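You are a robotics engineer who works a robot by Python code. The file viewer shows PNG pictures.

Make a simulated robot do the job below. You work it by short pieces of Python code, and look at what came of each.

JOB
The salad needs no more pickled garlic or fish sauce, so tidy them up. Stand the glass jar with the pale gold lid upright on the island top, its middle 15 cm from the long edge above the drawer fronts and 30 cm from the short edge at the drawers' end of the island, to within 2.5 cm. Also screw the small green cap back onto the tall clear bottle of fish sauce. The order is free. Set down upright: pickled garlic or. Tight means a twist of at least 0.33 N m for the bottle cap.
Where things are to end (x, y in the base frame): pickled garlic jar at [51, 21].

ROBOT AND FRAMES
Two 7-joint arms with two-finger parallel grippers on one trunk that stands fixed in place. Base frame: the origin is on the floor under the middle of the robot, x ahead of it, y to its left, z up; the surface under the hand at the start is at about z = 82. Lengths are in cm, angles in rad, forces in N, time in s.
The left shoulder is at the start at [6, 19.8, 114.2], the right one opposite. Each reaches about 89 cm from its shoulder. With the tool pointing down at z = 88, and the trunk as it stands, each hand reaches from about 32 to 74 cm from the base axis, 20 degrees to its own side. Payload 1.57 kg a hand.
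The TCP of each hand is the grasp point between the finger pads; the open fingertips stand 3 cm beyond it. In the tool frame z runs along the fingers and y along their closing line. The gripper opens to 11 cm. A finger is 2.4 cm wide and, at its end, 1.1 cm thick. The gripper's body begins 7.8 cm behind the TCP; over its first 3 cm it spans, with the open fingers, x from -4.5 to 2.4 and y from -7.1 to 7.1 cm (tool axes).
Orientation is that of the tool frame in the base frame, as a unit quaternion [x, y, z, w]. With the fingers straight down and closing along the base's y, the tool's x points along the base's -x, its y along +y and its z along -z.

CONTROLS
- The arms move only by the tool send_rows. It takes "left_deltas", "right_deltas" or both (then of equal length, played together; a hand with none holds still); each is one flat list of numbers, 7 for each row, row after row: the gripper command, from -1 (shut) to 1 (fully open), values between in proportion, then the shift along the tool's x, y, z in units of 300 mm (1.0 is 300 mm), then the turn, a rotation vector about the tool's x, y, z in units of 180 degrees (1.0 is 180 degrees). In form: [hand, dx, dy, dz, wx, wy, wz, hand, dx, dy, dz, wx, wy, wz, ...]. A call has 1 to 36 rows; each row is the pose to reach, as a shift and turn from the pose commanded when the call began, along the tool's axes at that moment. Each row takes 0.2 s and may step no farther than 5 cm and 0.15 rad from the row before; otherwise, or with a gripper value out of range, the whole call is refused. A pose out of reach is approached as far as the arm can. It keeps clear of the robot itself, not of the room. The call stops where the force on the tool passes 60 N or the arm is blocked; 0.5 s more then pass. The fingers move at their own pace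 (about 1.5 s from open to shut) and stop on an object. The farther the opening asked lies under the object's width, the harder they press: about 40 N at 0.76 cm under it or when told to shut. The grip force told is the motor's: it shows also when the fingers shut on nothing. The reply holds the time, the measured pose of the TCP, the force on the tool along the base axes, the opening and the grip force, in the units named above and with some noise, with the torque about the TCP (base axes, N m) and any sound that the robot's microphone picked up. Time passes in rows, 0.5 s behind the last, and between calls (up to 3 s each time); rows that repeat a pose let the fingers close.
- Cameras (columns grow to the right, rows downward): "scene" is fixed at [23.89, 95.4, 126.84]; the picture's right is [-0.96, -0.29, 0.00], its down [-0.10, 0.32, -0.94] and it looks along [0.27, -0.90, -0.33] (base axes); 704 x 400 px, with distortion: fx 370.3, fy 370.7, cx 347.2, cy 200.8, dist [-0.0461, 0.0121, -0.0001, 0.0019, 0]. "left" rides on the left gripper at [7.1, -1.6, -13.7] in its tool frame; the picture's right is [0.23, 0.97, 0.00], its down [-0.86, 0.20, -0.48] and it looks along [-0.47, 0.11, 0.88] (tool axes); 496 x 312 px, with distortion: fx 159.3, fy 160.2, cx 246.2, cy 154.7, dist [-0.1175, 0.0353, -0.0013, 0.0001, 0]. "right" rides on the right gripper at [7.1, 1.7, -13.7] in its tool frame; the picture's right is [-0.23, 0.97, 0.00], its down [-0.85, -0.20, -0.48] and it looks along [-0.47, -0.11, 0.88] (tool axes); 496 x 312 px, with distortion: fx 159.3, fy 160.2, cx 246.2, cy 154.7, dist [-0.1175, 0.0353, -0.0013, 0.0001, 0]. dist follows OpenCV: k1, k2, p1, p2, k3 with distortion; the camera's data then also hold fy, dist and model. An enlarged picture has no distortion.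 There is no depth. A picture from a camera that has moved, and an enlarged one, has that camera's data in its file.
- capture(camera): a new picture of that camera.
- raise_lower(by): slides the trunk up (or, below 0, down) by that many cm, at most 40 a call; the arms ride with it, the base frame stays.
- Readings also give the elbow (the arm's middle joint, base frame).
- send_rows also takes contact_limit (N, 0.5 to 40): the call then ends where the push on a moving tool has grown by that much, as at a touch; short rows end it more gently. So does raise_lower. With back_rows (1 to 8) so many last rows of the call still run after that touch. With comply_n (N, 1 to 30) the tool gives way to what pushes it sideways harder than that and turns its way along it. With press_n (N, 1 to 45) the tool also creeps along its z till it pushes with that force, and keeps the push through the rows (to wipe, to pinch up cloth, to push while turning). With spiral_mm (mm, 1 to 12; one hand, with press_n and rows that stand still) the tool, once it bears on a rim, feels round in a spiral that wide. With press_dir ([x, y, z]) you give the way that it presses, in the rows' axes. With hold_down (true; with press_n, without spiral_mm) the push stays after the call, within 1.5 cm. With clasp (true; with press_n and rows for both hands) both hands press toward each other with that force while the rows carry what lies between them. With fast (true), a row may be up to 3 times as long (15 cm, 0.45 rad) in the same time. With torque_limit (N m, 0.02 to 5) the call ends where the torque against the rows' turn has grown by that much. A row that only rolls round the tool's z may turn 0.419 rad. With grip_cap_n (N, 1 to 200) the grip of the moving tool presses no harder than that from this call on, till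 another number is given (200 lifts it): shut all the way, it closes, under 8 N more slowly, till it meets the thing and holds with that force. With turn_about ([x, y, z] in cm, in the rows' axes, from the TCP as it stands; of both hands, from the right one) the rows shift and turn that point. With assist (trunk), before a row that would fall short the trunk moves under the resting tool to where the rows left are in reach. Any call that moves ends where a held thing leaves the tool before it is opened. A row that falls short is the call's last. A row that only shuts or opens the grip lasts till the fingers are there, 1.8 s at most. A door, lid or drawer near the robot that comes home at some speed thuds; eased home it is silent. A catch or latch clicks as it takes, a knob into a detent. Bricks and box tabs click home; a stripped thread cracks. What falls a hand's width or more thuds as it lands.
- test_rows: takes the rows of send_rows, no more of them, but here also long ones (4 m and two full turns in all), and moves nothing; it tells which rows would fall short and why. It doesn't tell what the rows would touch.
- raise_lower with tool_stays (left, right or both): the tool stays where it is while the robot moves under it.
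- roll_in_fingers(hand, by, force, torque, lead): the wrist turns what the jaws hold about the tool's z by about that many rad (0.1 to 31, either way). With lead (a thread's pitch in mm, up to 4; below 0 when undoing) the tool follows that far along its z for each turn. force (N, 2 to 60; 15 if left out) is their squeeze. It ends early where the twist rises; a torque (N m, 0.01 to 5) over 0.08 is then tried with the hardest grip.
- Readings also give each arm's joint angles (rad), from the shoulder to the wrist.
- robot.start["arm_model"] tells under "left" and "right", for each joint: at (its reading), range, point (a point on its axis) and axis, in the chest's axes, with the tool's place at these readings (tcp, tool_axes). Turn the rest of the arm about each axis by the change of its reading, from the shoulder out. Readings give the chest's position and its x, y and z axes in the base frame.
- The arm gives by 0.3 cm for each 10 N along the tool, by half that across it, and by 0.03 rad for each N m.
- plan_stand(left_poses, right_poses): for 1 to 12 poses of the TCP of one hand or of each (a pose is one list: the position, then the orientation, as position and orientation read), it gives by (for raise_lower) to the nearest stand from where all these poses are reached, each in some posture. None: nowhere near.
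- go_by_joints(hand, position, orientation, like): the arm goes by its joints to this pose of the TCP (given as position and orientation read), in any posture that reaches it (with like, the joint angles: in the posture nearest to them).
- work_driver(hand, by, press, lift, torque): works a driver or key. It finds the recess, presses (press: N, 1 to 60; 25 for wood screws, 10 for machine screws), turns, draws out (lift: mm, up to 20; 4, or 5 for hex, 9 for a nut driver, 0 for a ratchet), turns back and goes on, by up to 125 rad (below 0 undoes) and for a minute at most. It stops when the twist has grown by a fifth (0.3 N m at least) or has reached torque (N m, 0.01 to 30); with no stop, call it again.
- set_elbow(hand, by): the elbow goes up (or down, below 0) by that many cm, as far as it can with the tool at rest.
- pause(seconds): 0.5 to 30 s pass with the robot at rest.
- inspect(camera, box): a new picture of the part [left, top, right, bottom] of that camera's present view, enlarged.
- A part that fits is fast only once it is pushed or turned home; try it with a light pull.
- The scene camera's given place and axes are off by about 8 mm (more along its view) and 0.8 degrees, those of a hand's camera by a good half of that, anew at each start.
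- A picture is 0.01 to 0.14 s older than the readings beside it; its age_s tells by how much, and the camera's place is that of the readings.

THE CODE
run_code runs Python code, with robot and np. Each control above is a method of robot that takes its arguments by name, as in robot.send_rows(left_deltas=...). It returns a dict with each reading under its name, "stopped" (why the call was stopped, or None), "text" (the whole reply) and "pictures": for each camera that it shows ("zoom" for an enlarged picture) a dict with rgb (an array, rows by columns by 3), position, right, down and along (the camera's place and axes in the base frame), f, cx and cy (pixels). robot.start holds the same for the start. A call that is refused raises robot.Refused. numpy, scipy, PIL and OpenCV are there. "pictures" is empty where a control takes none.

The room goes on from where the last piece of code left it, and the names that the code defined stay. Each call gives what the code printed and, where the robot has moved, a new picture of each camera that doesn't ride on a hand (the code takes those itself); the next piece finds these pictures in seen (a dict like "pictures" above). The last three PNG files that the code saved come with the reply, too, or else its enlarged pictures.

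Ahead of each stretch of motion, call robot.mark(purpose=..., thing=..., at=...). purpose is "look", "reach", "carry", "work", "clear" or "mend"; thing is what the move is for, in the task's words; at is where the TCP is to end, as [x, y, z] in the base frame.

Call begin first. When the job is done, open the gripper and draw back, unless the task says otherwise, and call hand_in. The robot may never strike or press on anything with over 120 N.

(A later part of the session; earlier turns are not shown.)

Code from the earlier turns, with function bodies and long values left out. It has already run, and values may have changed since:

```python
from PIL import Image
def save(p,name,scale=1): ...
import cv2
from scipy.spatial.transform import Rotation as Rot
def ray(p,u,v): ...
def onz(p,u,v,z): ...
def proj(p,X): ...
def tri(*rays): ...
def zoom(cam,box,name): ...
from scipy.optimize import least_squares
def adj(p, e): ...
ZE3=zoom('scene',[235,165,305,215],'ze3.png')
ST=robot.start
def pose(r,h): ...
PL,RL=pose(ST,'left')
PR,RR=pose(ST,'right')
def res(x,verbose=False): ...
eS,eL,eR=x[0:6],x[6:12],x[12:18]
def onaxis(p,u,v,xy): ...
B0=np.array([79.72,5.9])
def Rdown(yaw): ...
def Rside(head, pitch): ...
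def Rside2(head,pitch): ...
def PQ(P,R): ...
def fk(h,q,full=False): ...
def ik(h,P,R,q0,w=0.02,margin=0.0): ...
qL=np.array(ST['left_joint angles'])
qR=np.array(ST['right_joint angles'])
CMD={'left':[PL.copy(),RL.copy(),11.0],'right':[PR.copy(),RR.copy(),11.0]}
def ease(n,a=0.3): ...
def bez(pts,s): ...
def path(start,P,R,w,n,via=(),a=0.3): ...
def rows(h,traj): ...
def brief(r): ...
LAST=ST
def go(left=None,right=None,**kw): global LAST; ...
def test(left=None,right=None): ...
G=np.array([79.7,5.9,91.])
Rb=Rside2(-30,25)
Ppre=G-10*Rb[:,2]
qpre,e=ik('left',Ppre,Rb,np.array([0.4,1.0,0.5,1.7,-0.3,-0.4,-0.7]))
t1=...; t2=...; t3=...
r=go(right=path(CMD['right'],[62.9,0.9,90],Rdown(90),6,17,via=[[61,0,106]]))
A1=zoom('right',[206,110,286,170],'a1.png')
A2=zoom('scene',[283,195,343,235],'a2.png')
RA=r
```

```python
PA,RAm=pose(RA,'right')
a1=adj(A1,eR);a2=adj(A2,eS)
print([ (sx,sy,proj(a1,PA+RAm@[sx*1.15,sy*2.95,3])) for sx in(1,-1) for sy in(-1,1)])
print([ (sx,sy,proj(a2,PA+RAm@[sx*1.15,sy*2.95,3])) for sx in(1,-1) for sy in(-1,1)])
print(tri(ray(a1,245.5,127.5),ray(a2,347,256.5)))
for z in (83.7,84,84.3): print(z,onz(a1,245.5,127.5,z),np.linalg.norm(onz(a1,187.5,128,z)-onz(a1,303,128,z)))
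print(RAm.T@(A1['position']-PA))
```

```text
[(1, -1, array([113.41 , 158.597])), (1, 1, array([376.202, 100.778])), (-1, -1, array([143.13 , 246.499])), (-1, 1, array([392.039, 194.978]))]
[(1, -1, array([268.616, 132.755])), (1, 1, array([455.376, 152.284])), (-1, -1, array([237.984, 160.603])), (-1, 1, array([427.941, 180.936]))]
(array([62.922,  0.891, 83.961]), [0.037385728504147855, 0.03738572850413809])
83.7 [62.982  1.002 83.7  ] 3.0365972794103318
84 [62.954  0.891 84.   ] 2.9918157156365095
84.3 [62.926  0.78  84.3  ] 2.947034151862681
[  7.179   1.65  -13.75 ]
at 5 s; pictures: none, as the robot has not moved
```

```python
robot.mark(purpose='reach',thing='small green cap',at=[63.05,0.9,85.4])
t=path(CMD['right'],[63.05,0.9,85.4],Rdown(90),4.6,5)
t+=[[t[-1][0],t[-1][1],0.0]]
r=go(right=t,contact_limit=8)
A3=zoom('right',[206,125,286,185],'a3.png')
A4=zoom('scene',[283,203,343,243],'a4.png')
RB=r
```

```text
t 7.9 stopped: None
left [41.63, 20.41, 118.14] [0.001, 1.0, -0.002, -0.002] F [-0.4, 0.8, 0.1] M [0.01, 0.01, 0.0] w 10.98 0.3 q [1.304, -0.19, 1.424, 1.808, -0.161, 1.405, 0.143]
right [62.88, 0.97, 85.52] [0.707, -0.707, 0.002, 0.002] F [-0.8, 0.3, -1.0] M [0.01, -0.01, -0.02] w 2.98 39.8 q [-0.463, 1.292, -0.326, 0.935, -0.023, 1.054, -1.211]
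right joints allow a turn about the tool's z of [4.538, -2.094]
a3.png (312, 496, 3) 821.3 248.9 154.0
a4.png (397, 704, 3) 3668.2 691.4 -22.0
at 8 s; pictures: scene, a3.png, a4.png
```

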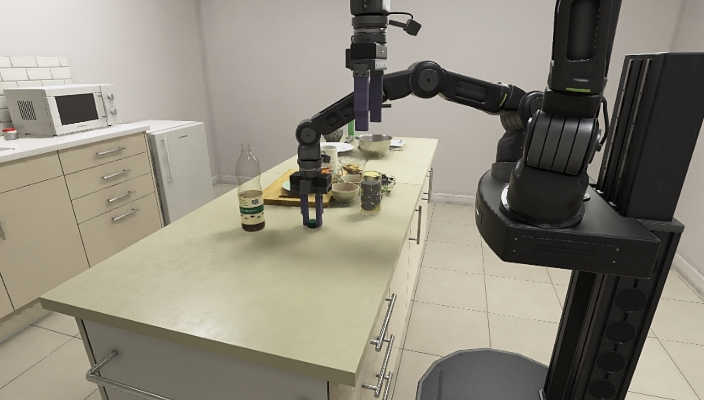

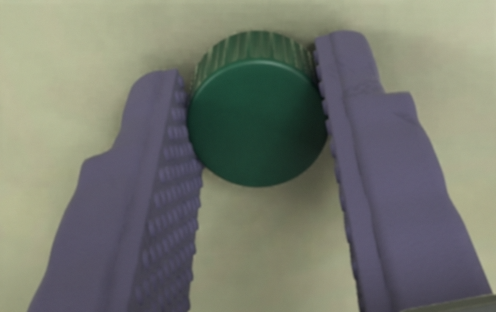

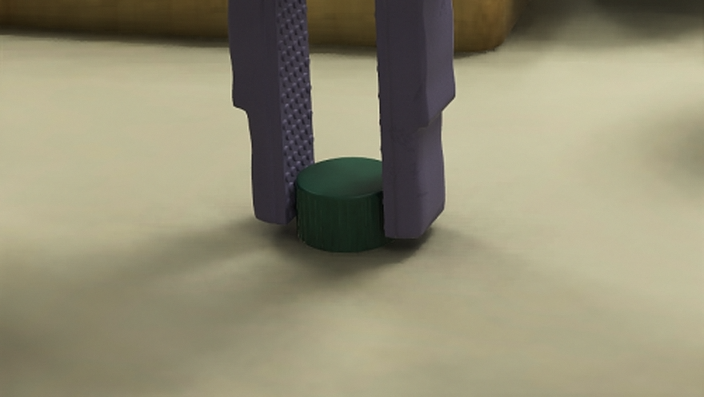

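```python
PB_,RB_=pose(RB,'right')
a3=adj(A3,eR)
print('cap in tool',RB_.T@(onz(a3,259-3,123.5-2,83.8)-PB_))
t=path(CMD['right'],[50,-2,114.5],Rdown(183),0,17,via=[[62.5,0.9,100]])
test(right=t)
robot.mark(purpose='carry',thing='small green cap',at=[50,-2,114.5])
r=go(right=t)
Rb=Rside2(-30,25); G=np.array([79.7,5.9,90.5])
Ppre=G-12*Rb[:,2]
qpre,e=ik('left',Ppre,Rb,np.array([0.55,1.0,0.6,1.7,-0.3,-0.4,-0.7]));print(Ppre,qpre,e)
```

```text
cap in tool [ 0.059 -0.091  1.72 ]
every row is in reach
t 11.8 stopped: None
left [41.56, 20.48, 118.3] [0.001, 1.0, -0.001, -0.002] F [-0.1, 0.1, -0.3] M [0.02, 0.01, -0.03] w 10.98 0.0 q [1.304, -0.19, 1.422, 1.813, -0.162, 1.4, 0.143]
right [49.82, -2.13, 114.51] [1.0, 0.025, -0.001, 0.0] F [0.9, -1.0, -0.4] M [0.01, 0.04, 0.01] w 2.98 40.1 q [-0.531, 0.49, -0.01, 1.438, -0.302, 1.4, -2.592]
right joints allow a turn about the tool's z of [5.934, -0.349]
[70.281 11.338 95.571] [ 0.643  0.927  0.667  1.784 -0.394 -0.27  -0.71 ] 7.872406973415082e-06
at 12 s; pictures: scene
```

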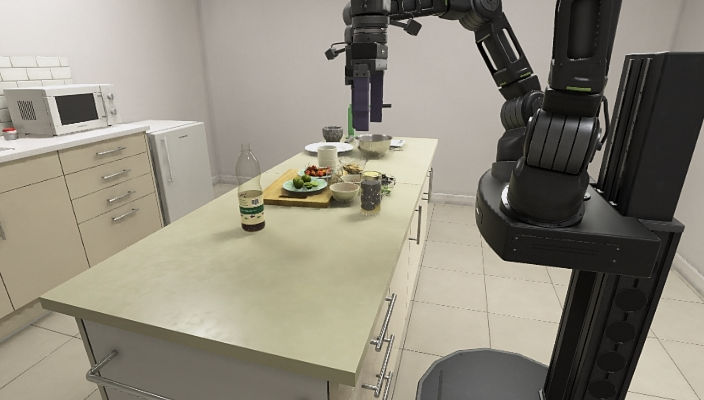

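```python
robot.mark(purpose='reach',thing='tall clear bottle of fish sauce',at=[79.7,5.9,90.5])
pq=PQ(Ppre,Rb)
r=robot.go_by_joints(hand='left',position=pq[:3],orientation=pq[3:],like=[float(v) for v in qpre]); brief(r); LAST=r; RC=r
CMD['left']=[Ppre.copy(),Rb.copy(),11.0]
L1=robot.capture(camera='left')['pictures']['left']; save(L1,'l1.png',2)
B1=zoom('scene',[200,135,330,245],'b1.png')
```

```text
t 15.1 stopped: None
left [70.3, 11.37, 95.54] [0.217, 0.814, -0.14, 0.52] F [1.0, 0.1, 0.0] M [-0.04, 0.01, -0.01] w 10.98 0.1 q [0.632, 0.916, 0.649, 1.791, -0.433, -0.281, -0.658]
right [49.83, -2.1, 114.5] [1.0, 0.024, -0.001, 0.0] F [-0.1, -0.5, -0.7] M [-0.01, -0.01, 0.0] w 2.98 40.1 q [-0.531, 0.489, -0.01, 1.44, -0.302, 1.4, -2.59]
b1.png (397, 704, 3) 1323.9 648.7 237.3
at 15 s; pictures: scene, l1.png, b1.png
```

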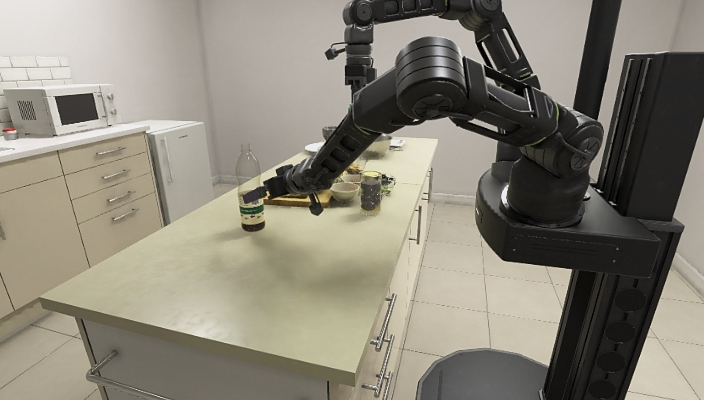

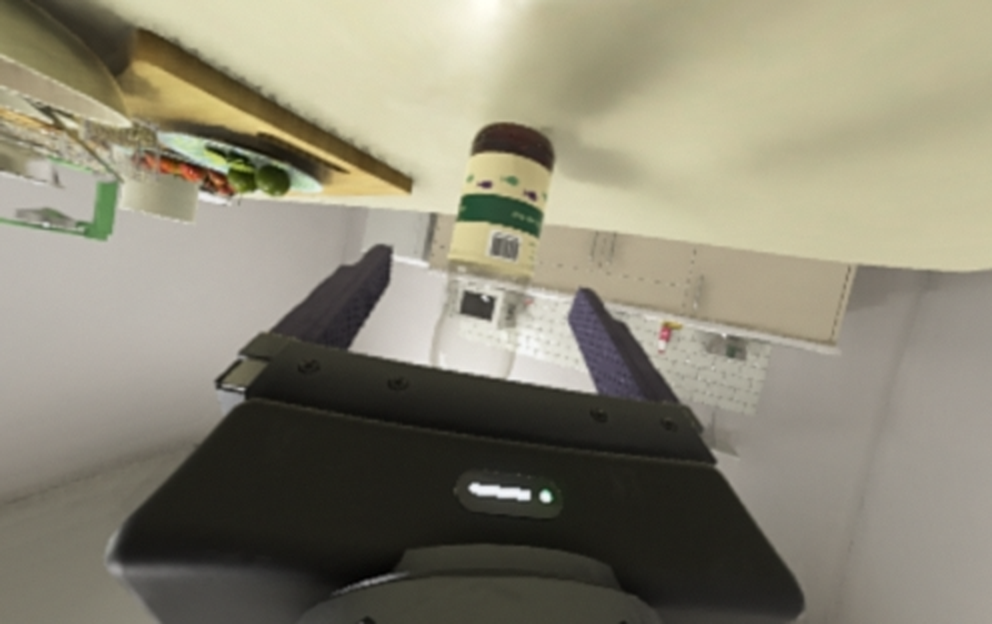

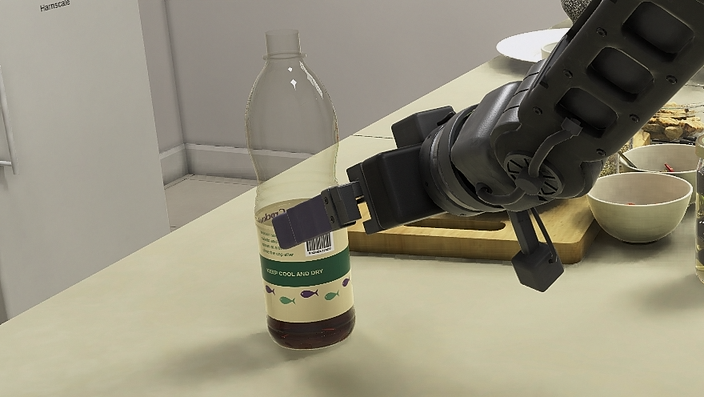

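```python
B2=zoom('left',[200,50,300,160],'b2.png')
b2=adj(B2,eL)
im=B2['rgb'].copy()
o=b2['position']; d=np.r_[B0,0]-np.r_[o[:2],0]; d/=np.linalg.norm(d); n=np.array([d[1],-d[0],0])
for z in (84,86,88,90,92):
    for s in (-1,1):
        uv=proj(b2,np.r_[B0,z]+s*3.5*n); print(z,s,uv); cv2.circle(im,(int(round(uv[0])),int(round(uv[1]))),1,(255,0,0),-1)
Image.fromarray(im).resize((992,624),Image.LANCZOS).save('b2.png')
```

```text
b2.png (312, 496, 3) 429.0 236.8 296.9
84 -1 [306.341 108.961]
84 1 [194.549  82.721]
86 -1 [299.486 141.321]
86 1 [188.032 115.722]
88 -1 [292.685 173.425]
88 1 [181.568 148.457]
90 -1 [285.937 205.275]
90 1 [175.155 180.929]
92 -1 [279.243 236.875]
92 1 [168.794 213.142]
at 15 s; pictures: b2.png
```

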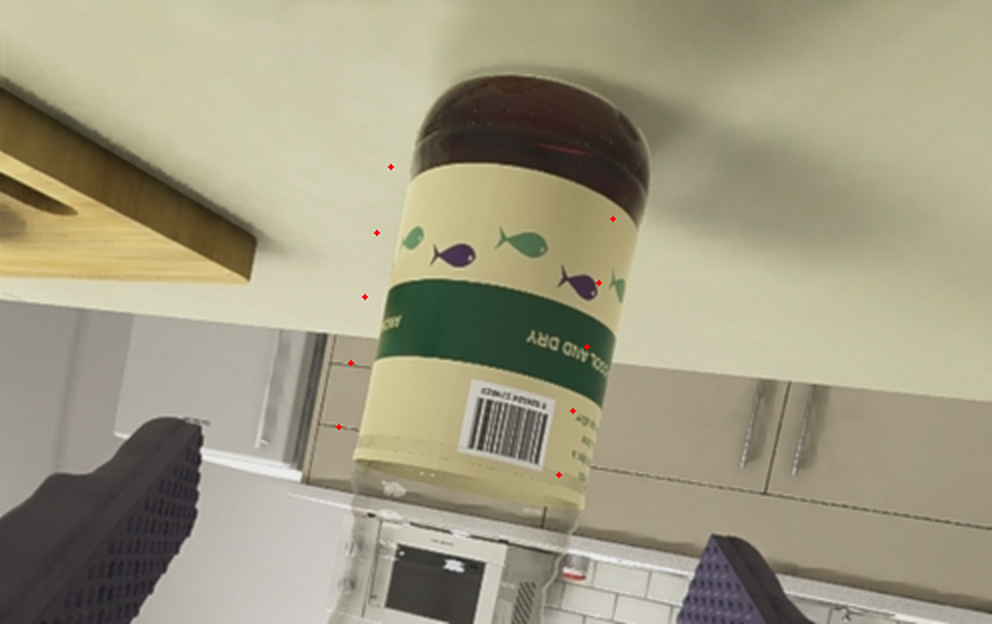

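```python
def cylfit(obs,x0):
    def f(x):
        o=[]
        for p,uv in obs:
            oo,d=ray(p,*uv); n=np.array([d[1],-d[0]])/np.linalg.norm(d[:2]); o.append(abs((x[:2]-oo[:2])@n)-x[2])
        return o
    s=least_squares(f,x0); return s.x,s.fun
ze3=adj(ZE3,eS)
obs=[(b2,(411/2,180/2)),(b2,(639/2,226/2)),(b2,(387/2,295/2)),(b2,(615/2,335/2)),(b2,(358/2,445/2)),(b2,(586/2,490/2)),(ze3,(97,255)),(ze3,(297,235)),(ze3,(111,375)),(ze3,(306,352))]
print(cylfit(obs,[79.7,6,3.5]))
print('barcode',tri(ray(b2,509/2,424/2),ray(ze3,236.5,294)))
```

```text
(array([78.866,  7.16 ,  3.404]), array([-0.048, -0.052, -0.017, -0.072, -0.041,  0.044,  0.038,  0.084,
        0.037,  0.026]))
barcode (array([76.212,  9.212, 91.504]), [0.001946328622620686, 0.0019463286226261414])
at 15 s; pictures: none, as the robot has not moved
```

```python
G=np.array([78.95,7.1,90.3])
t=path(CMD['left'],G,Rb,9.5,7)
t2=path(t[-1],[51,1,90.3],Rb,0,14,via=[G+[0,0,4],[51,1,94.3]])
test(left=t+t2)
robot.mark(purpose='reach',thing='tall clear bottle of fish sauce',at=list(map(float,G)))
t+=[[G,Rb,0.0]]
r=go(left=t,grip_cap_n=25); RD=r
L2=robot.capture(camera='left')['pictures']['left']; save(L2,'l2.png',2)
B3=zoom('scene',[200,135,304,239],'b3.png')
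```

```text
every row is in reach
t 18.6 stopped: None
left [79.06, 7.09, 90.12] [0.217, 0.815, -0.138, 0.519] F [0.5, 0.2, 0.5] M [0.0, -0.04, 0.01] w 6.96 23.9 q [0.438, 1.243, 0.611, 1.312, -0.473, -0.155, -0.674]
right [49.84, -2.12, 114.5] [1.0, 0.024, -0.001, 0.0] F [0.6, -0.7, 0.5] M [0.0, 0.01, 0.01] w 2.98 39.6 q [-0.531, 0.487, -0.01, 1.442, -0.302, 1.398, -2.59]
left joints allow a turn about the tool's z of [4.538, -6.283]
b3.png (397, 704, 3) 1400.1 715.1 251.0
at 19 s; pictures: scene, l2.png, b3.png
```

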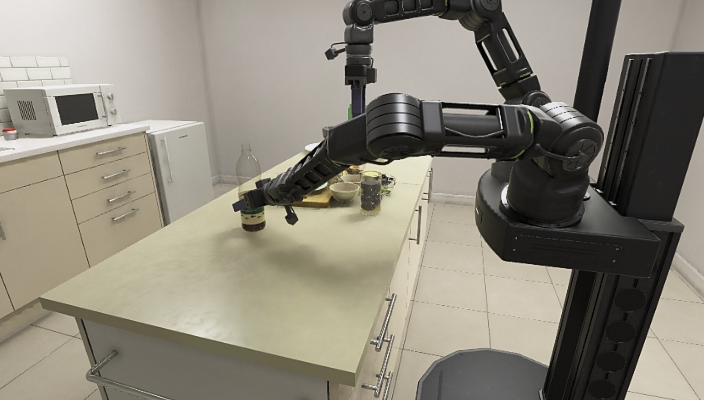

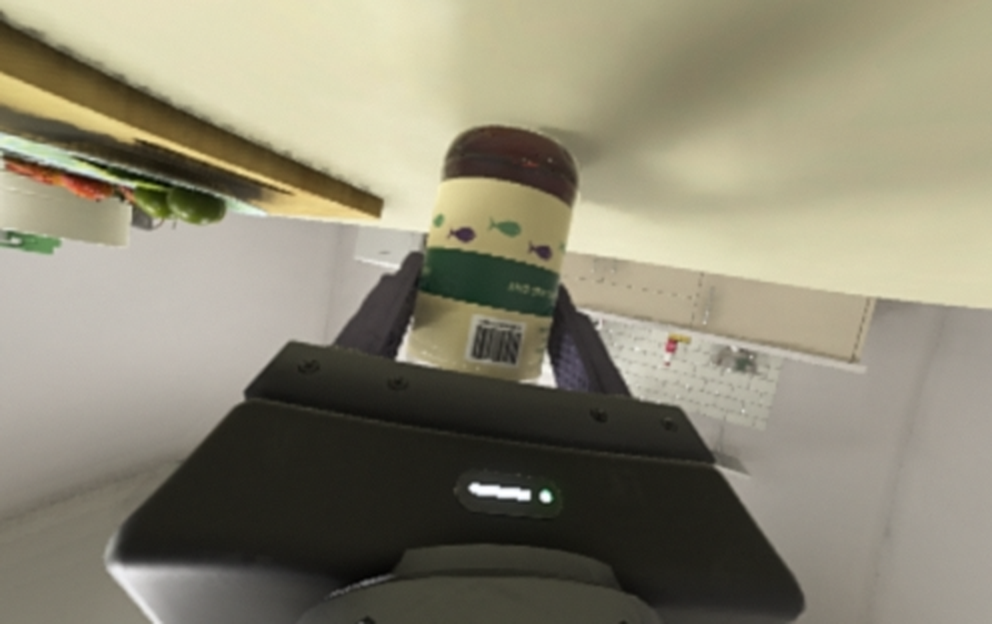

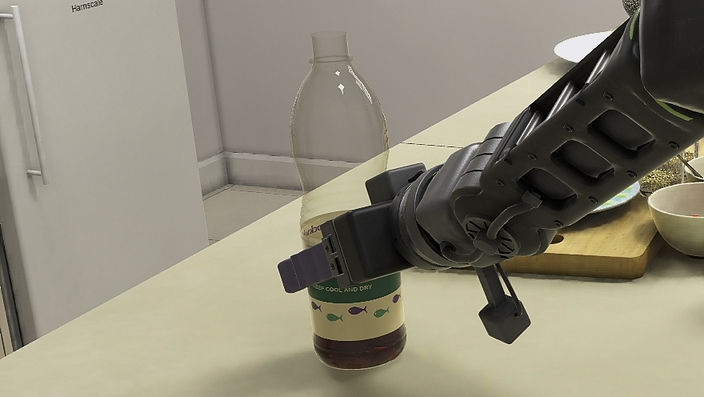

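```python
C0=np.array([51,1,90.2])
robot.mark(purpose='carry',thing='tall clear bottle of fish sauce',at=list(map(float,C0)))
t=path(CMD['left'],C0+[0,0,0.9],Rb,0,14,via=[G+[-1,0,3.2],C0+[2,0,2.8]],a=0.4)
r=go(left=t)
r=go(left=path(CMD['left'],C0-[0,0,0.3],Rb,0,5,a=0.05),contact_limit=3.5); RE=r
N1=zoom('scene',[317,105,377,165],'n1.png')
N2=zoom('right',[206,105,286,175],'n2.png')
```

```text
t 21.9 stopped: None
left [50.97, 1.03, 91.06] [0.217, 0.815, -0.138, 0.519] F [0.5, 1.1, -2.5] M [0.02, 0.01, -0.02] w 6.96 23.7 q [0.391, 0.883, 0.459, 2.414, -0.162, -0.981, -0.805]
right [49.84, -2.13, 114.5] [1.0, 0.024, -0.001, 0.0] F [0.6, 0.4, -0.1] M [-0.03, 0.0, 0.01] w 2.98 40.1 q [-0.531, 0.489, -0.01, 1.438, -0.302, 1.4, -2.59]
left joints allow a turn about the tool's z of [4.014, -5.411]
t 23.6 stopped: stopped in row 5 (left hand): the force on the tool changed by as much as was asked; the commanded pose now lies on the row's line, as far along as the tool got
left [51.03, 1.0, 90.3] [0.217, 0.815, -0.138, 0.519] F [0.0, 0.8, -1.5] M [-0.02, -0.03, -0.03] w 6.96 23.9 q [0.389, 0.916, 0.443, 2.4, -0.183, -0.997, -0.808]
right [49.84, -2.13, 114.49] [1.0, 0.024, -0.001, 0.0] F [0.3, -0.3, 0.0] M [-0.01, -0.03, -0.01] w 2.98 39.6 q [-0.531, 0.49, -0.01, 1.438, -0.302, 1.4, -2.59]
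left joints allow a turn about the tool's z of [4.014, -5.411]
stopped in row 5 (left hand) the force on the tool changed by as much as was asked; the commanded pose now lies on the row's line, as far along as the tool got
n1.png (397, 704, 3) 2440.2 353.6 632.6
n2.png (312, 496, 3) 702.9 249.1 221.7
at 24 s; pictures: scene, n1.png, n2.png
```

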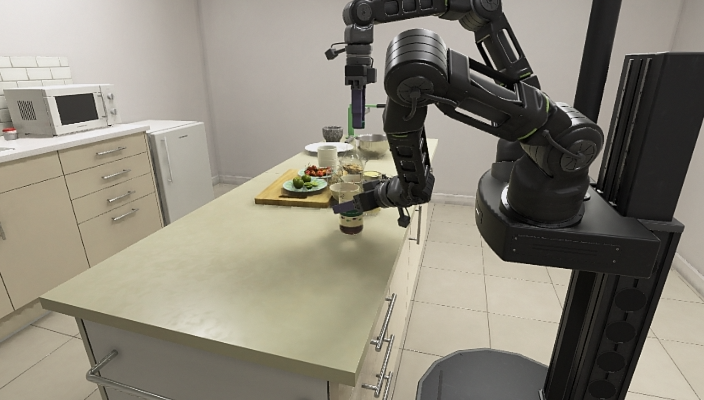

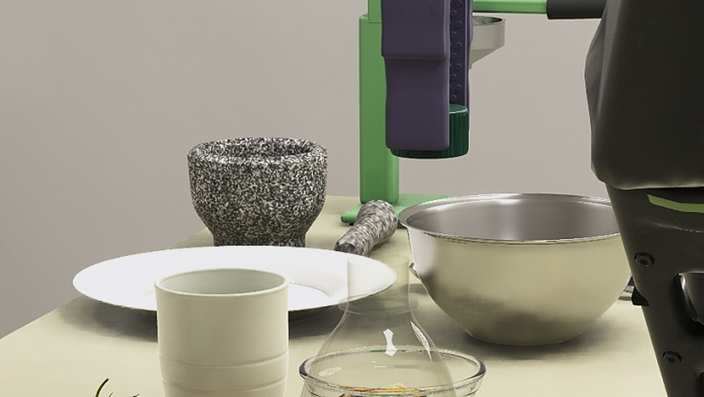

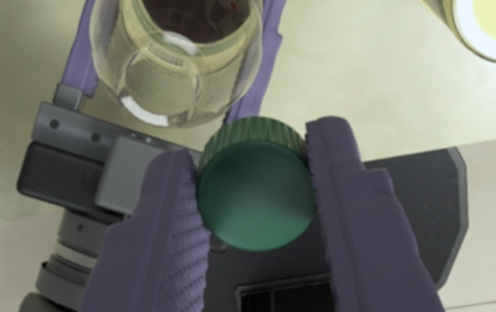

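```python
def enh(p,name,scale=2,clip=3):
    im=np.asarray(p['rgb']).astype(np.uint8)
    im=cv2.resize(im,None,fx=scale,fy=scale,interpolation=cv2.INTER_CUBIC)
    if clip:
        lab=cv2.cvtColor(im,cv2.COLOR_RGB2LAB); lab[...,0]=cv2.createCLAHE(clip,(4,4)).apply(lab[...,0]); im=cv2.cvtColor(lab,cv2.COLOR_LAB2RGB)
    Image.fromarray(im).save(name); return im
def circ(im,p,C,rad,scale=2,col=(255,0,0),R=np.eye(3),n=36):
    for a in np.linspace(0,2*np.pi,n,endpoint=False):
        uv=(proj(p,np.array(C)+R@[rad*np.cos(a),rad*np.sin(a),0])+0.5)*scale-0.5
        cv2.circle(im,(int(round(uv[0])),int(round(uv[1]))),1,col,-1)
N3=zoom('scene',[335,116,372,158],'n3.png'); enh(N3,'n3.png')
N4=zoom('right',[208,102,250,138],'n4.png'); enh(N4,'n4.png')
```

```text
n3.png (397, 704, 3) 3490.3 292.6 799.9
n4.png (312, 496, 3) 1350.2 396.4 452.7
at 24 s; pictures: n3.png, n4.png
```

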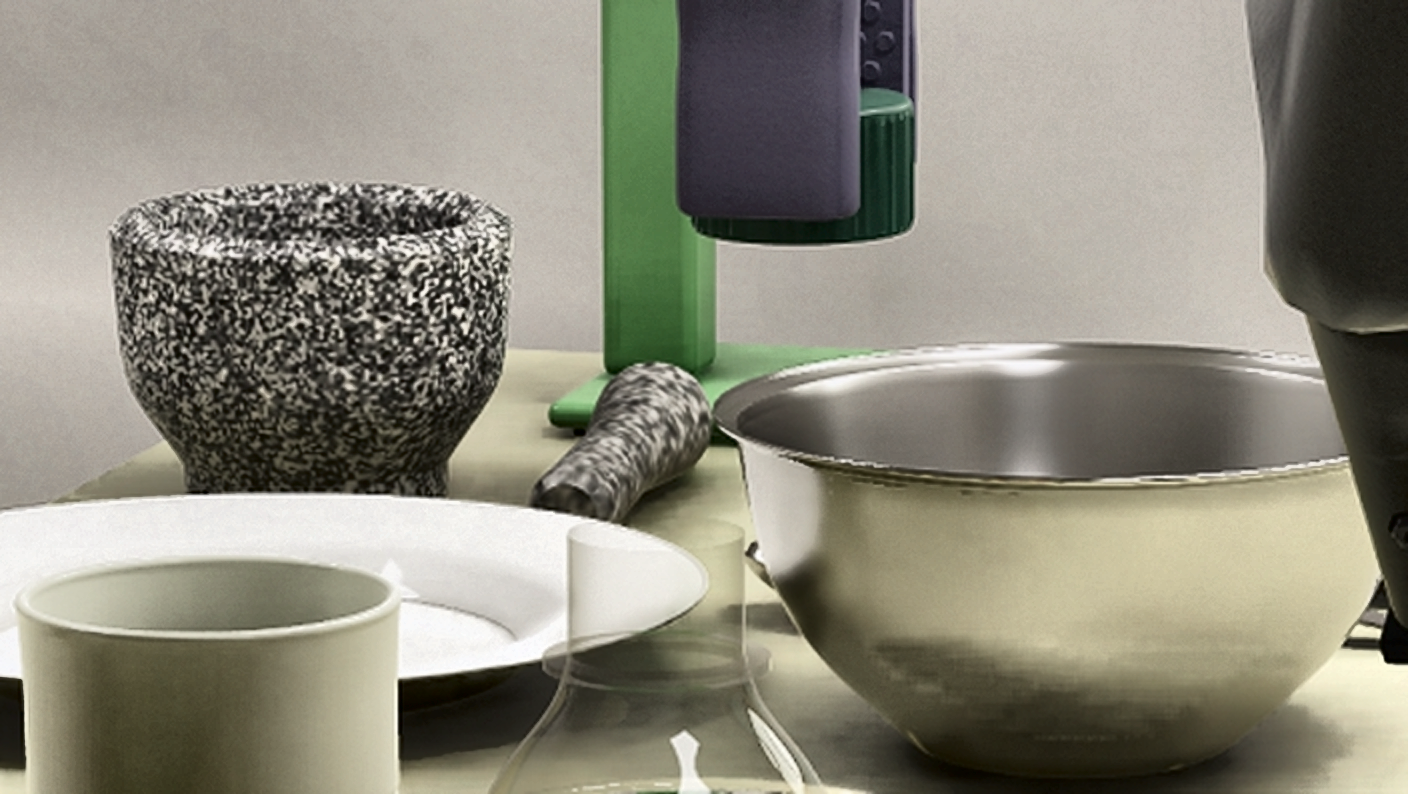

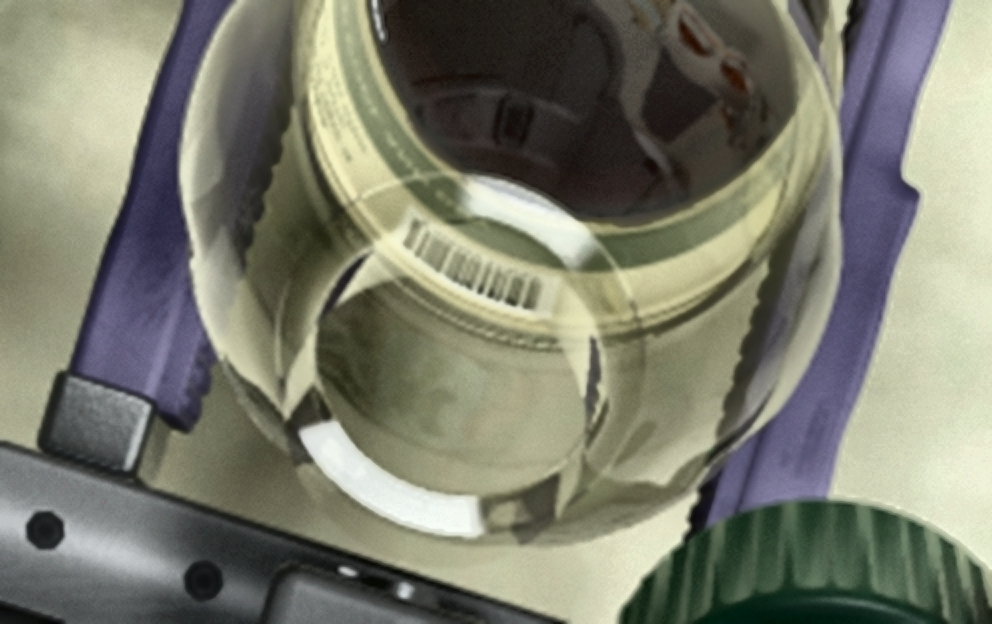

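```python
h2=lambda u,v:((u+0.5)/2-0.5,(v+0.5)/2-0.5)
N5=zoom('right',[226,128,270,168],'n5.png'); im5=enh(N5,'n5.png',clip=0)
n3,n4,n2,n5=adj(N3,eS),adj(N4,eR),adj(N2,eR),adj(N5,eR)
FL,e=tri(ray(n3,*h2(657.5,660)),ray(n4,*h2(460.5,355.5)));print('flange',FL,e)
print('top',onaxis(n3,*h2(656.5,534),FL[:2]),onaxis(n3,*h2(569,534),FL[:2]),onaxis(n3,*h2(543,660),FL[:2]))
CT,e=tri(ray(n3,*h2(803,102)),ray(n2,257,194));print('captop',CT,e)
print('capbot',onaxis(n3,*h2(803,226),CT[:2]),onaxis(n3,*h2(914,226),CT[:2]))
PE,REm=pose(RE,'right');print('cap in tool',REm.T@(CT-PE), REm)
circ(im5,n5,CT,1.5);circ(im5,n5,CT-[0,0,1.75],1.58,col=(255,255,0));Image.fromarray(im5).save('n5.png')
im=enh(N4,'n4.png');circ(im,n4,FL,1.63);circ(im,n4,FL+[0,0,1.83],1.24,col=(0,0,255));Image.fromarray(im).save('n4.png')
N6=zoom('scene',[320,135,380,240],'n6.png'); im=enh(N6,'n6.png',clip=0)
for z,rad in((FL[2],1.63),(99.8,3.45),(92,3.45),(84,3.45)): circ(im,adj(N6,eS),[FL[0],FL[1],z],rad)
Image.fromarray(im).save('n6.png')
```

```text
n5.png (312, 496, 3) 1242.9 234.0 208.3
flange [ 51.04    0.717 105.394] [0.05724377821219707, 0.0572437782122082]
top (107.17, -0.06) (107.18, -1.28) (105.4, -1.66)
captop [ 49.782  -2.22  112.758] [0.00966553348735234, 0.009665533487341692]
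capbot (111.03, -0.0) (111.03, 1.56)
cap in tool [-0.059  0.087  1.732] [[ 0.999  0.048 -0.002]
 [ 0.048 -0.999 -0.   ]
 [-0.002 -0.    -1.   ]]
n6.png (397, 704, 3) 1399.0 341.4 248.6
at 24 s; pictures: n5.png, n4.png, n6.png
```

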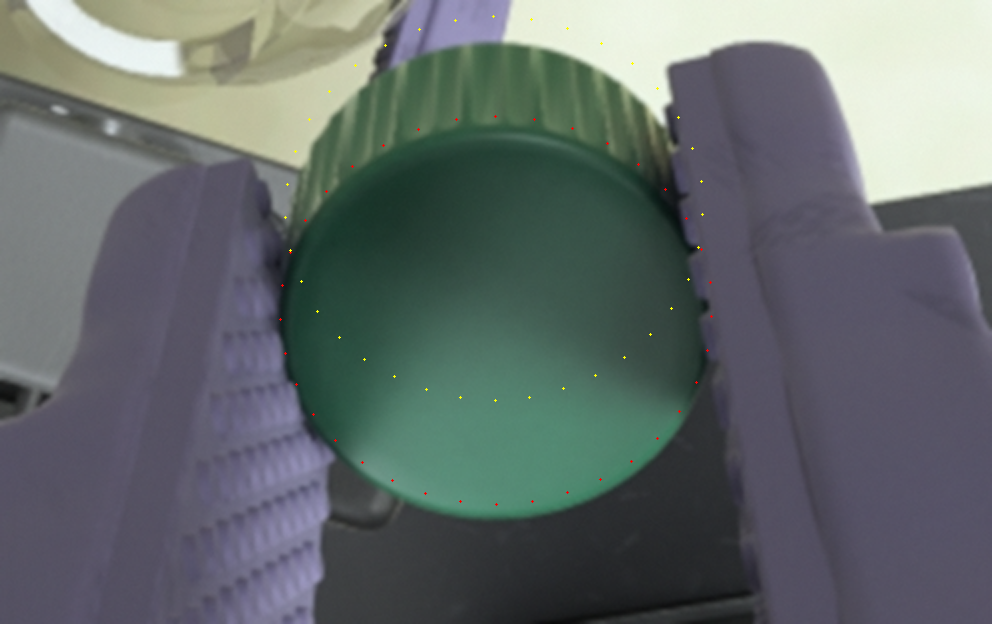

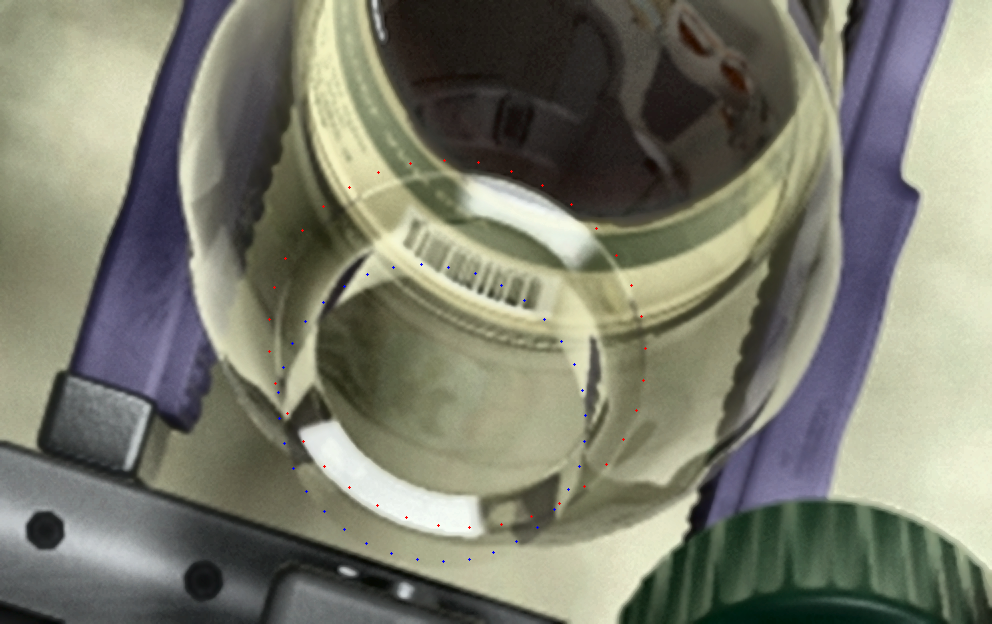

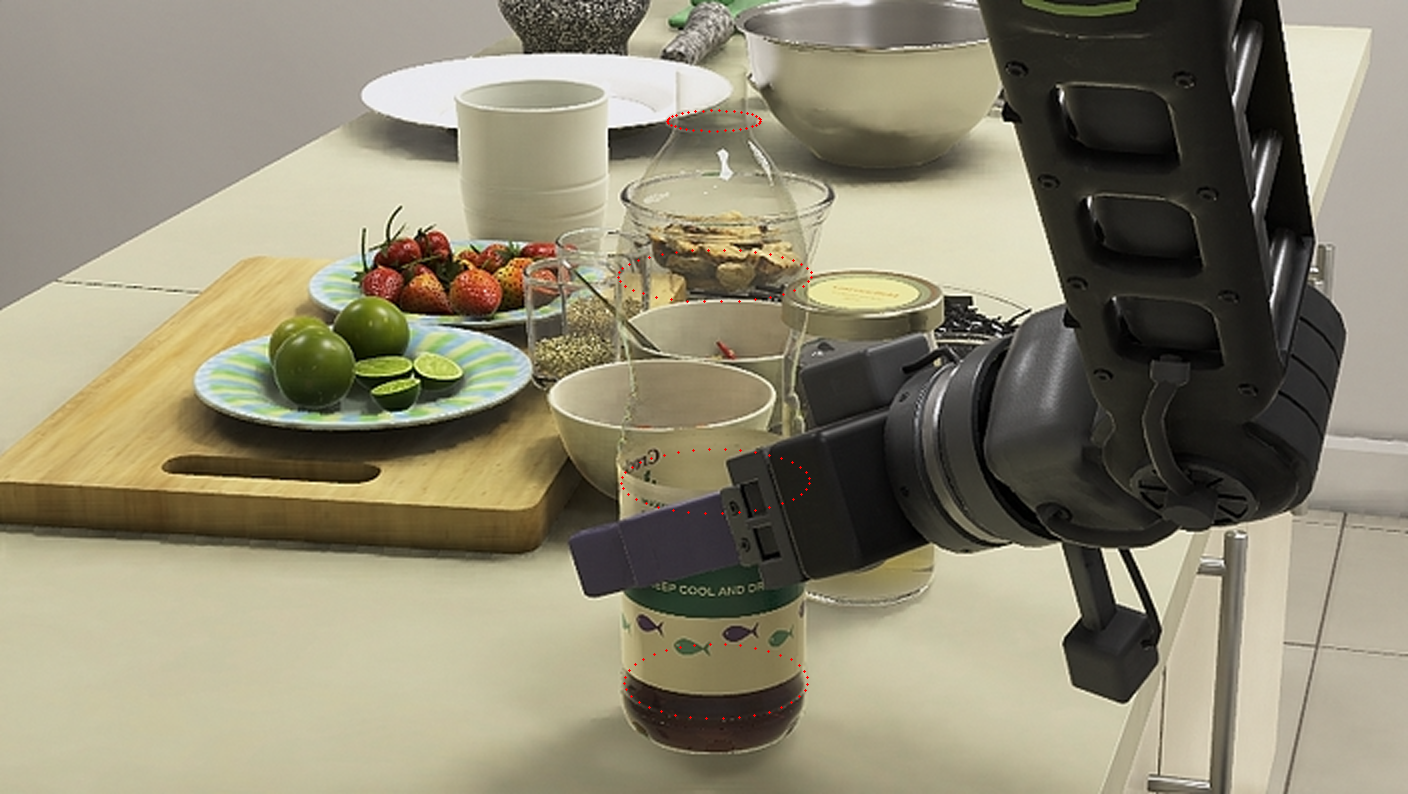

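```python
A5=zoom('right',[206,125,286,185],'a5.png')
a=cv2.resize(np.asarray(A3['rgb'])[10:210,150:370],None,fx=3,fy=3,interpolation=cv2.INTER_CUBIC)
b=cv2.resize(np.asarray(A5['rgb'])[10:210,150:370],None,fx=3,fy=3,interpolation=cv2.INTER_CUBIC)
Image.fromarray(np.hstack([a,b])).save('a5.png')
for P_,Z in ((RB,A3),(RE,A5),(RE,N5),(RE,N2)):
    p,R=pose(P_,'right'); print(R.T@(Z['position']-p),R.T@Z['along'])
```

```text
a5.png (312, 496, 3) 821.3 248.9 154.0
[  7.187   1.52  -13.6  ] [-0.467 -0.107  0.878]
[  7.11    1.684 -13.694] [-0.466 -0.108  0.878]
[  7.11    1.684 -13.694] [-0.466 -0.108  0.878]
[  7.11    1.684 -13.694] [-0.466 -0.108  0.878]
at 24 s; pictures: a5.png
```

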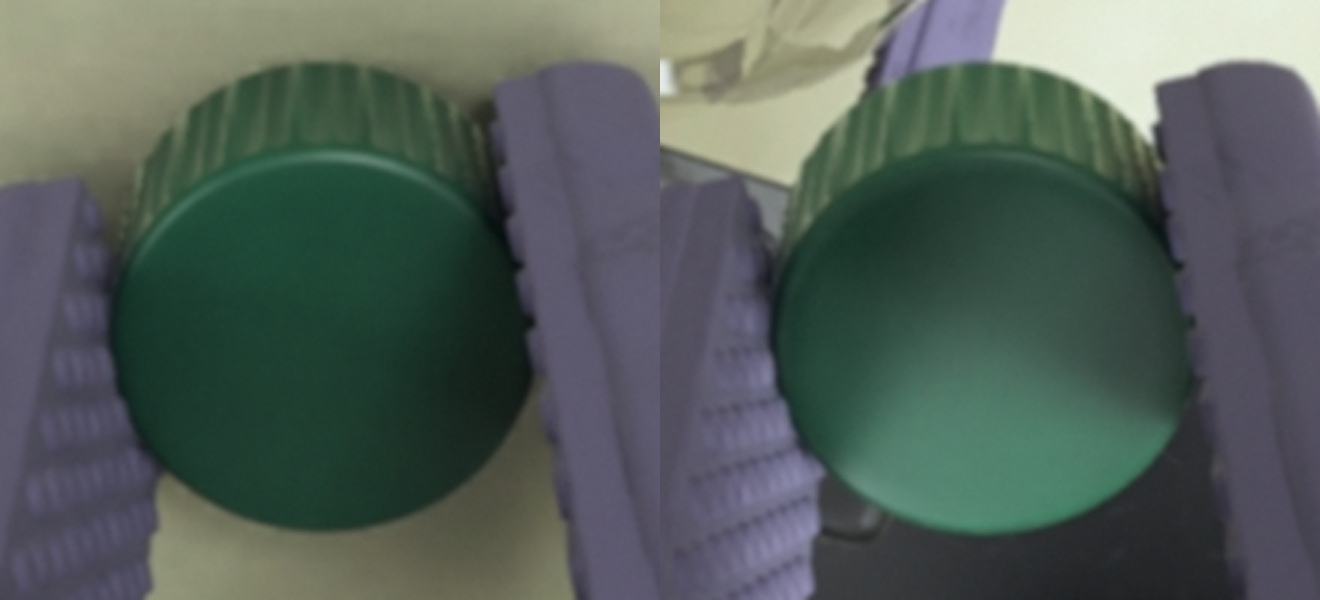

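```python
robot.mark(purpose='carry',thing='small green cap',at=[51.2,0.85,109.3])
r=go(right=path(CMD['right'],[51.24,0.9,111.25],Rdown(190),0,6,via=[[51.1,0.6,113.5]])); RF=r
M1=zoom('scene',[332,128,369,160],'m1.png'); enh(M1,'m1.png')
M2=zoom('right',[222,116,270,166],'m2.png'); enh(M2,'m2.png')
```

```text
t 25.2 stopped: None
left [51.01, 1.01, 90.3] [0.217, 0.815, -0.138, 0.519] F [-0.2, -0.9, -1.5] M [-0.04, 0.01, 0.0] w 6.96 24.4 q [0.391, 0.916, 0.443, 2.4, -0.183, -0.997, -0.806]
right [51.09, 0.79, 111.2] [0.996, 0.086, 0.002, -0.001] F [0.1, 0.0, -0.2] M [0.0, -0.02, 0.0] w 2.98 40.0 q [-0.524, 0.586, 0.021, 1.41, -0.319, 1.339, -2.669]
right joints allow a turn about the tool's z of [6.109, -0.349]
m1.png (397, 704, 3) 4570.6 311.5 899.5
m2.png (312, 496, 3) 990.4 249.2 241.6
at 25 s; pictures: scene, m1.png, m2.png
```

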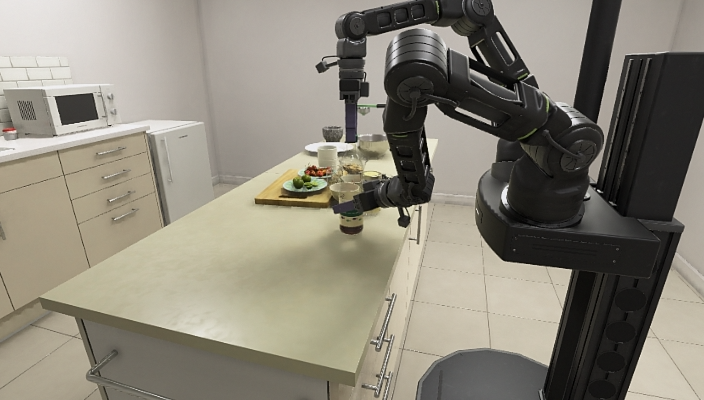

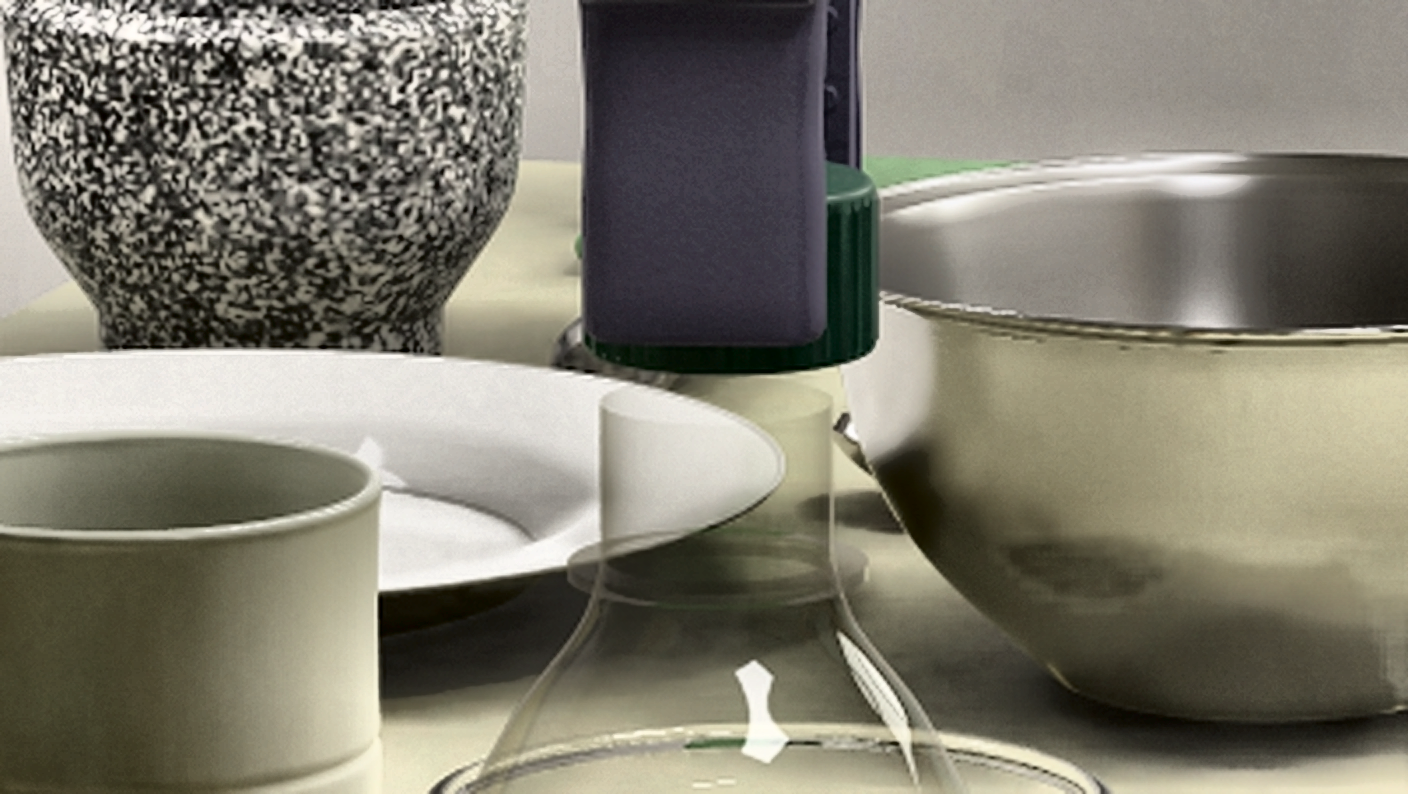

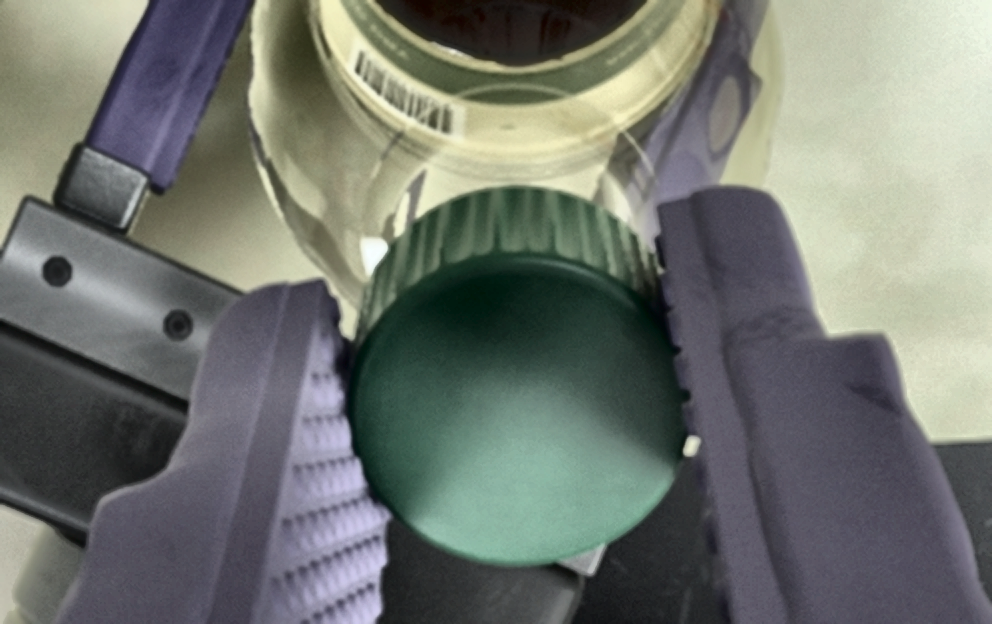

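```python
m1,m2=adj(M1,eS),adj(M2,eR)
FL2,e=tri(ray(m1,*h2(718,570)),ray(m2,*h2(510.5,226)));print('flange',FL2,e)
CT2,e=tri(ray(m1,*h2(734,183)),ray(m2,*h2(518,413)));print('captop',CT2,e)
print(onaxis(m1,*h2(716,405),FL2[:2]),onaxis(m1,*h2(734,346),CT2[:2]))
PF,RFm=pose(RF,'right');print('cap in tool',RFm.T@(CT2-PF))
im=enh(M2,'m2.png');circ(im,m2,FL2,1.6);circ(im,m2,CT2,1.47,col=(255,255,0));circ(im,m2,CT2-[0,0,1.7],1.5,col=(0,255,255));circ(im,m2,[FL2[0],FL2[1],100],3.4,col=(0,0,255));Image.fromarray(im).save('m2.png')
```

```text
flange [ 51.045   0.841 105.393] [0.012447125419291017, 0.012447125419281148]
captop [ 50.875   0.788 109.533] [0.004901266336031685, 0.004901266336059874]
(107.17, -0.03) (107.8, -0.01)
cap in tool [-0.219 -0.032  1.666]
at 25 s; pictures: m2.png
```

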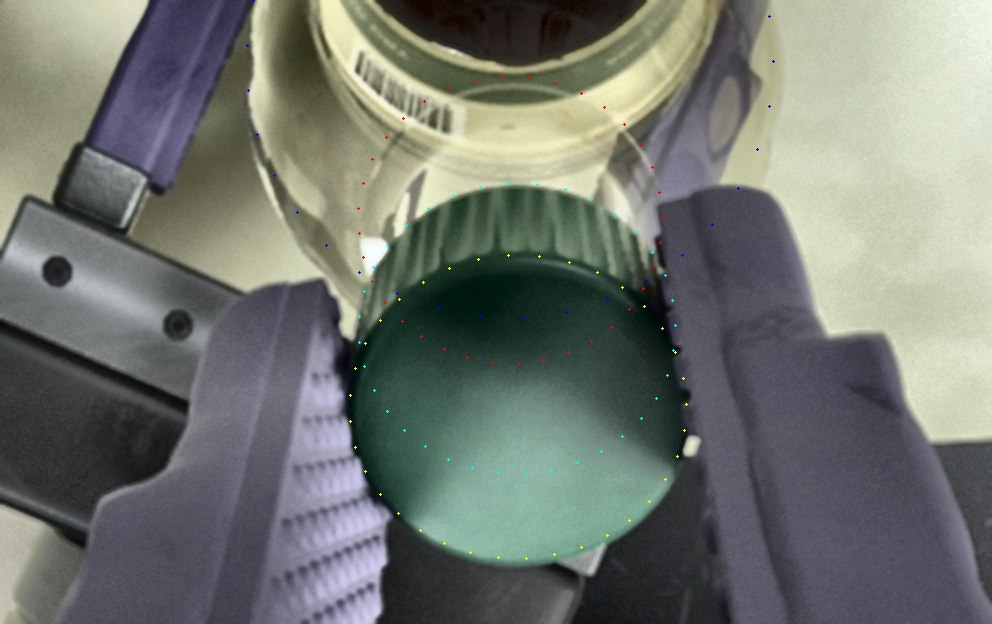

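```python
P=CMD['right'][0]+[0.16,0.05,0]
robot.mark(purpose='carry',thing='small green cap',at=[float(P[0]),float(P[1]),109.3])
t=[[P-[0,0,d],Rdown(190),0] for d in (0.3,0.6,0.9,1.15,1.4,1.6,1.8,2.0,2.2,2.4)]
r=go(right=t,contact_limit=5); RG=r
M3=zoom('scene',[332,128,369,160],'m3.png'); enh(M3,'m3.png')
```

```text
t 27.5 stopped: stopped in row 9 (right hand): the force on the tool changed by as much as was asked; the commanded pose now lies on the row's line, as far along as the tool got
left [51.04, 1.01, 90.31] [0.217, 0.815, -0.139, 0.519] F [-0.1, -0.6, -1.0] M [-0.04, -0.01, -0.01] w 6.96 23.8 q [0.391, 0.916, 0.443, 2.4, -0.185, -0.997, -0.805]
right [51.13, 0.94, 109.56] [0.996, 0.085, 0.001, 0.0] F [-0.1, -0.1, 0.0] M [-0.03, 0.0, -0.03] w 2.98 40.4 q [-0.513, 0.602, 0.021, 1.435, -0.325, 1.299, -2.665]
right joints allow a turn about the tool's z of [6.283, -0.349]
stopped in row 9 (right hand) the force on the tool changed by as much as was asked; the commanded pose now lies on the row's line, as far along as the tool got
m3.png (397, 704, 3) 4570.6 311.5 899.5
at 28 s; pictures: scene, m3.png
```

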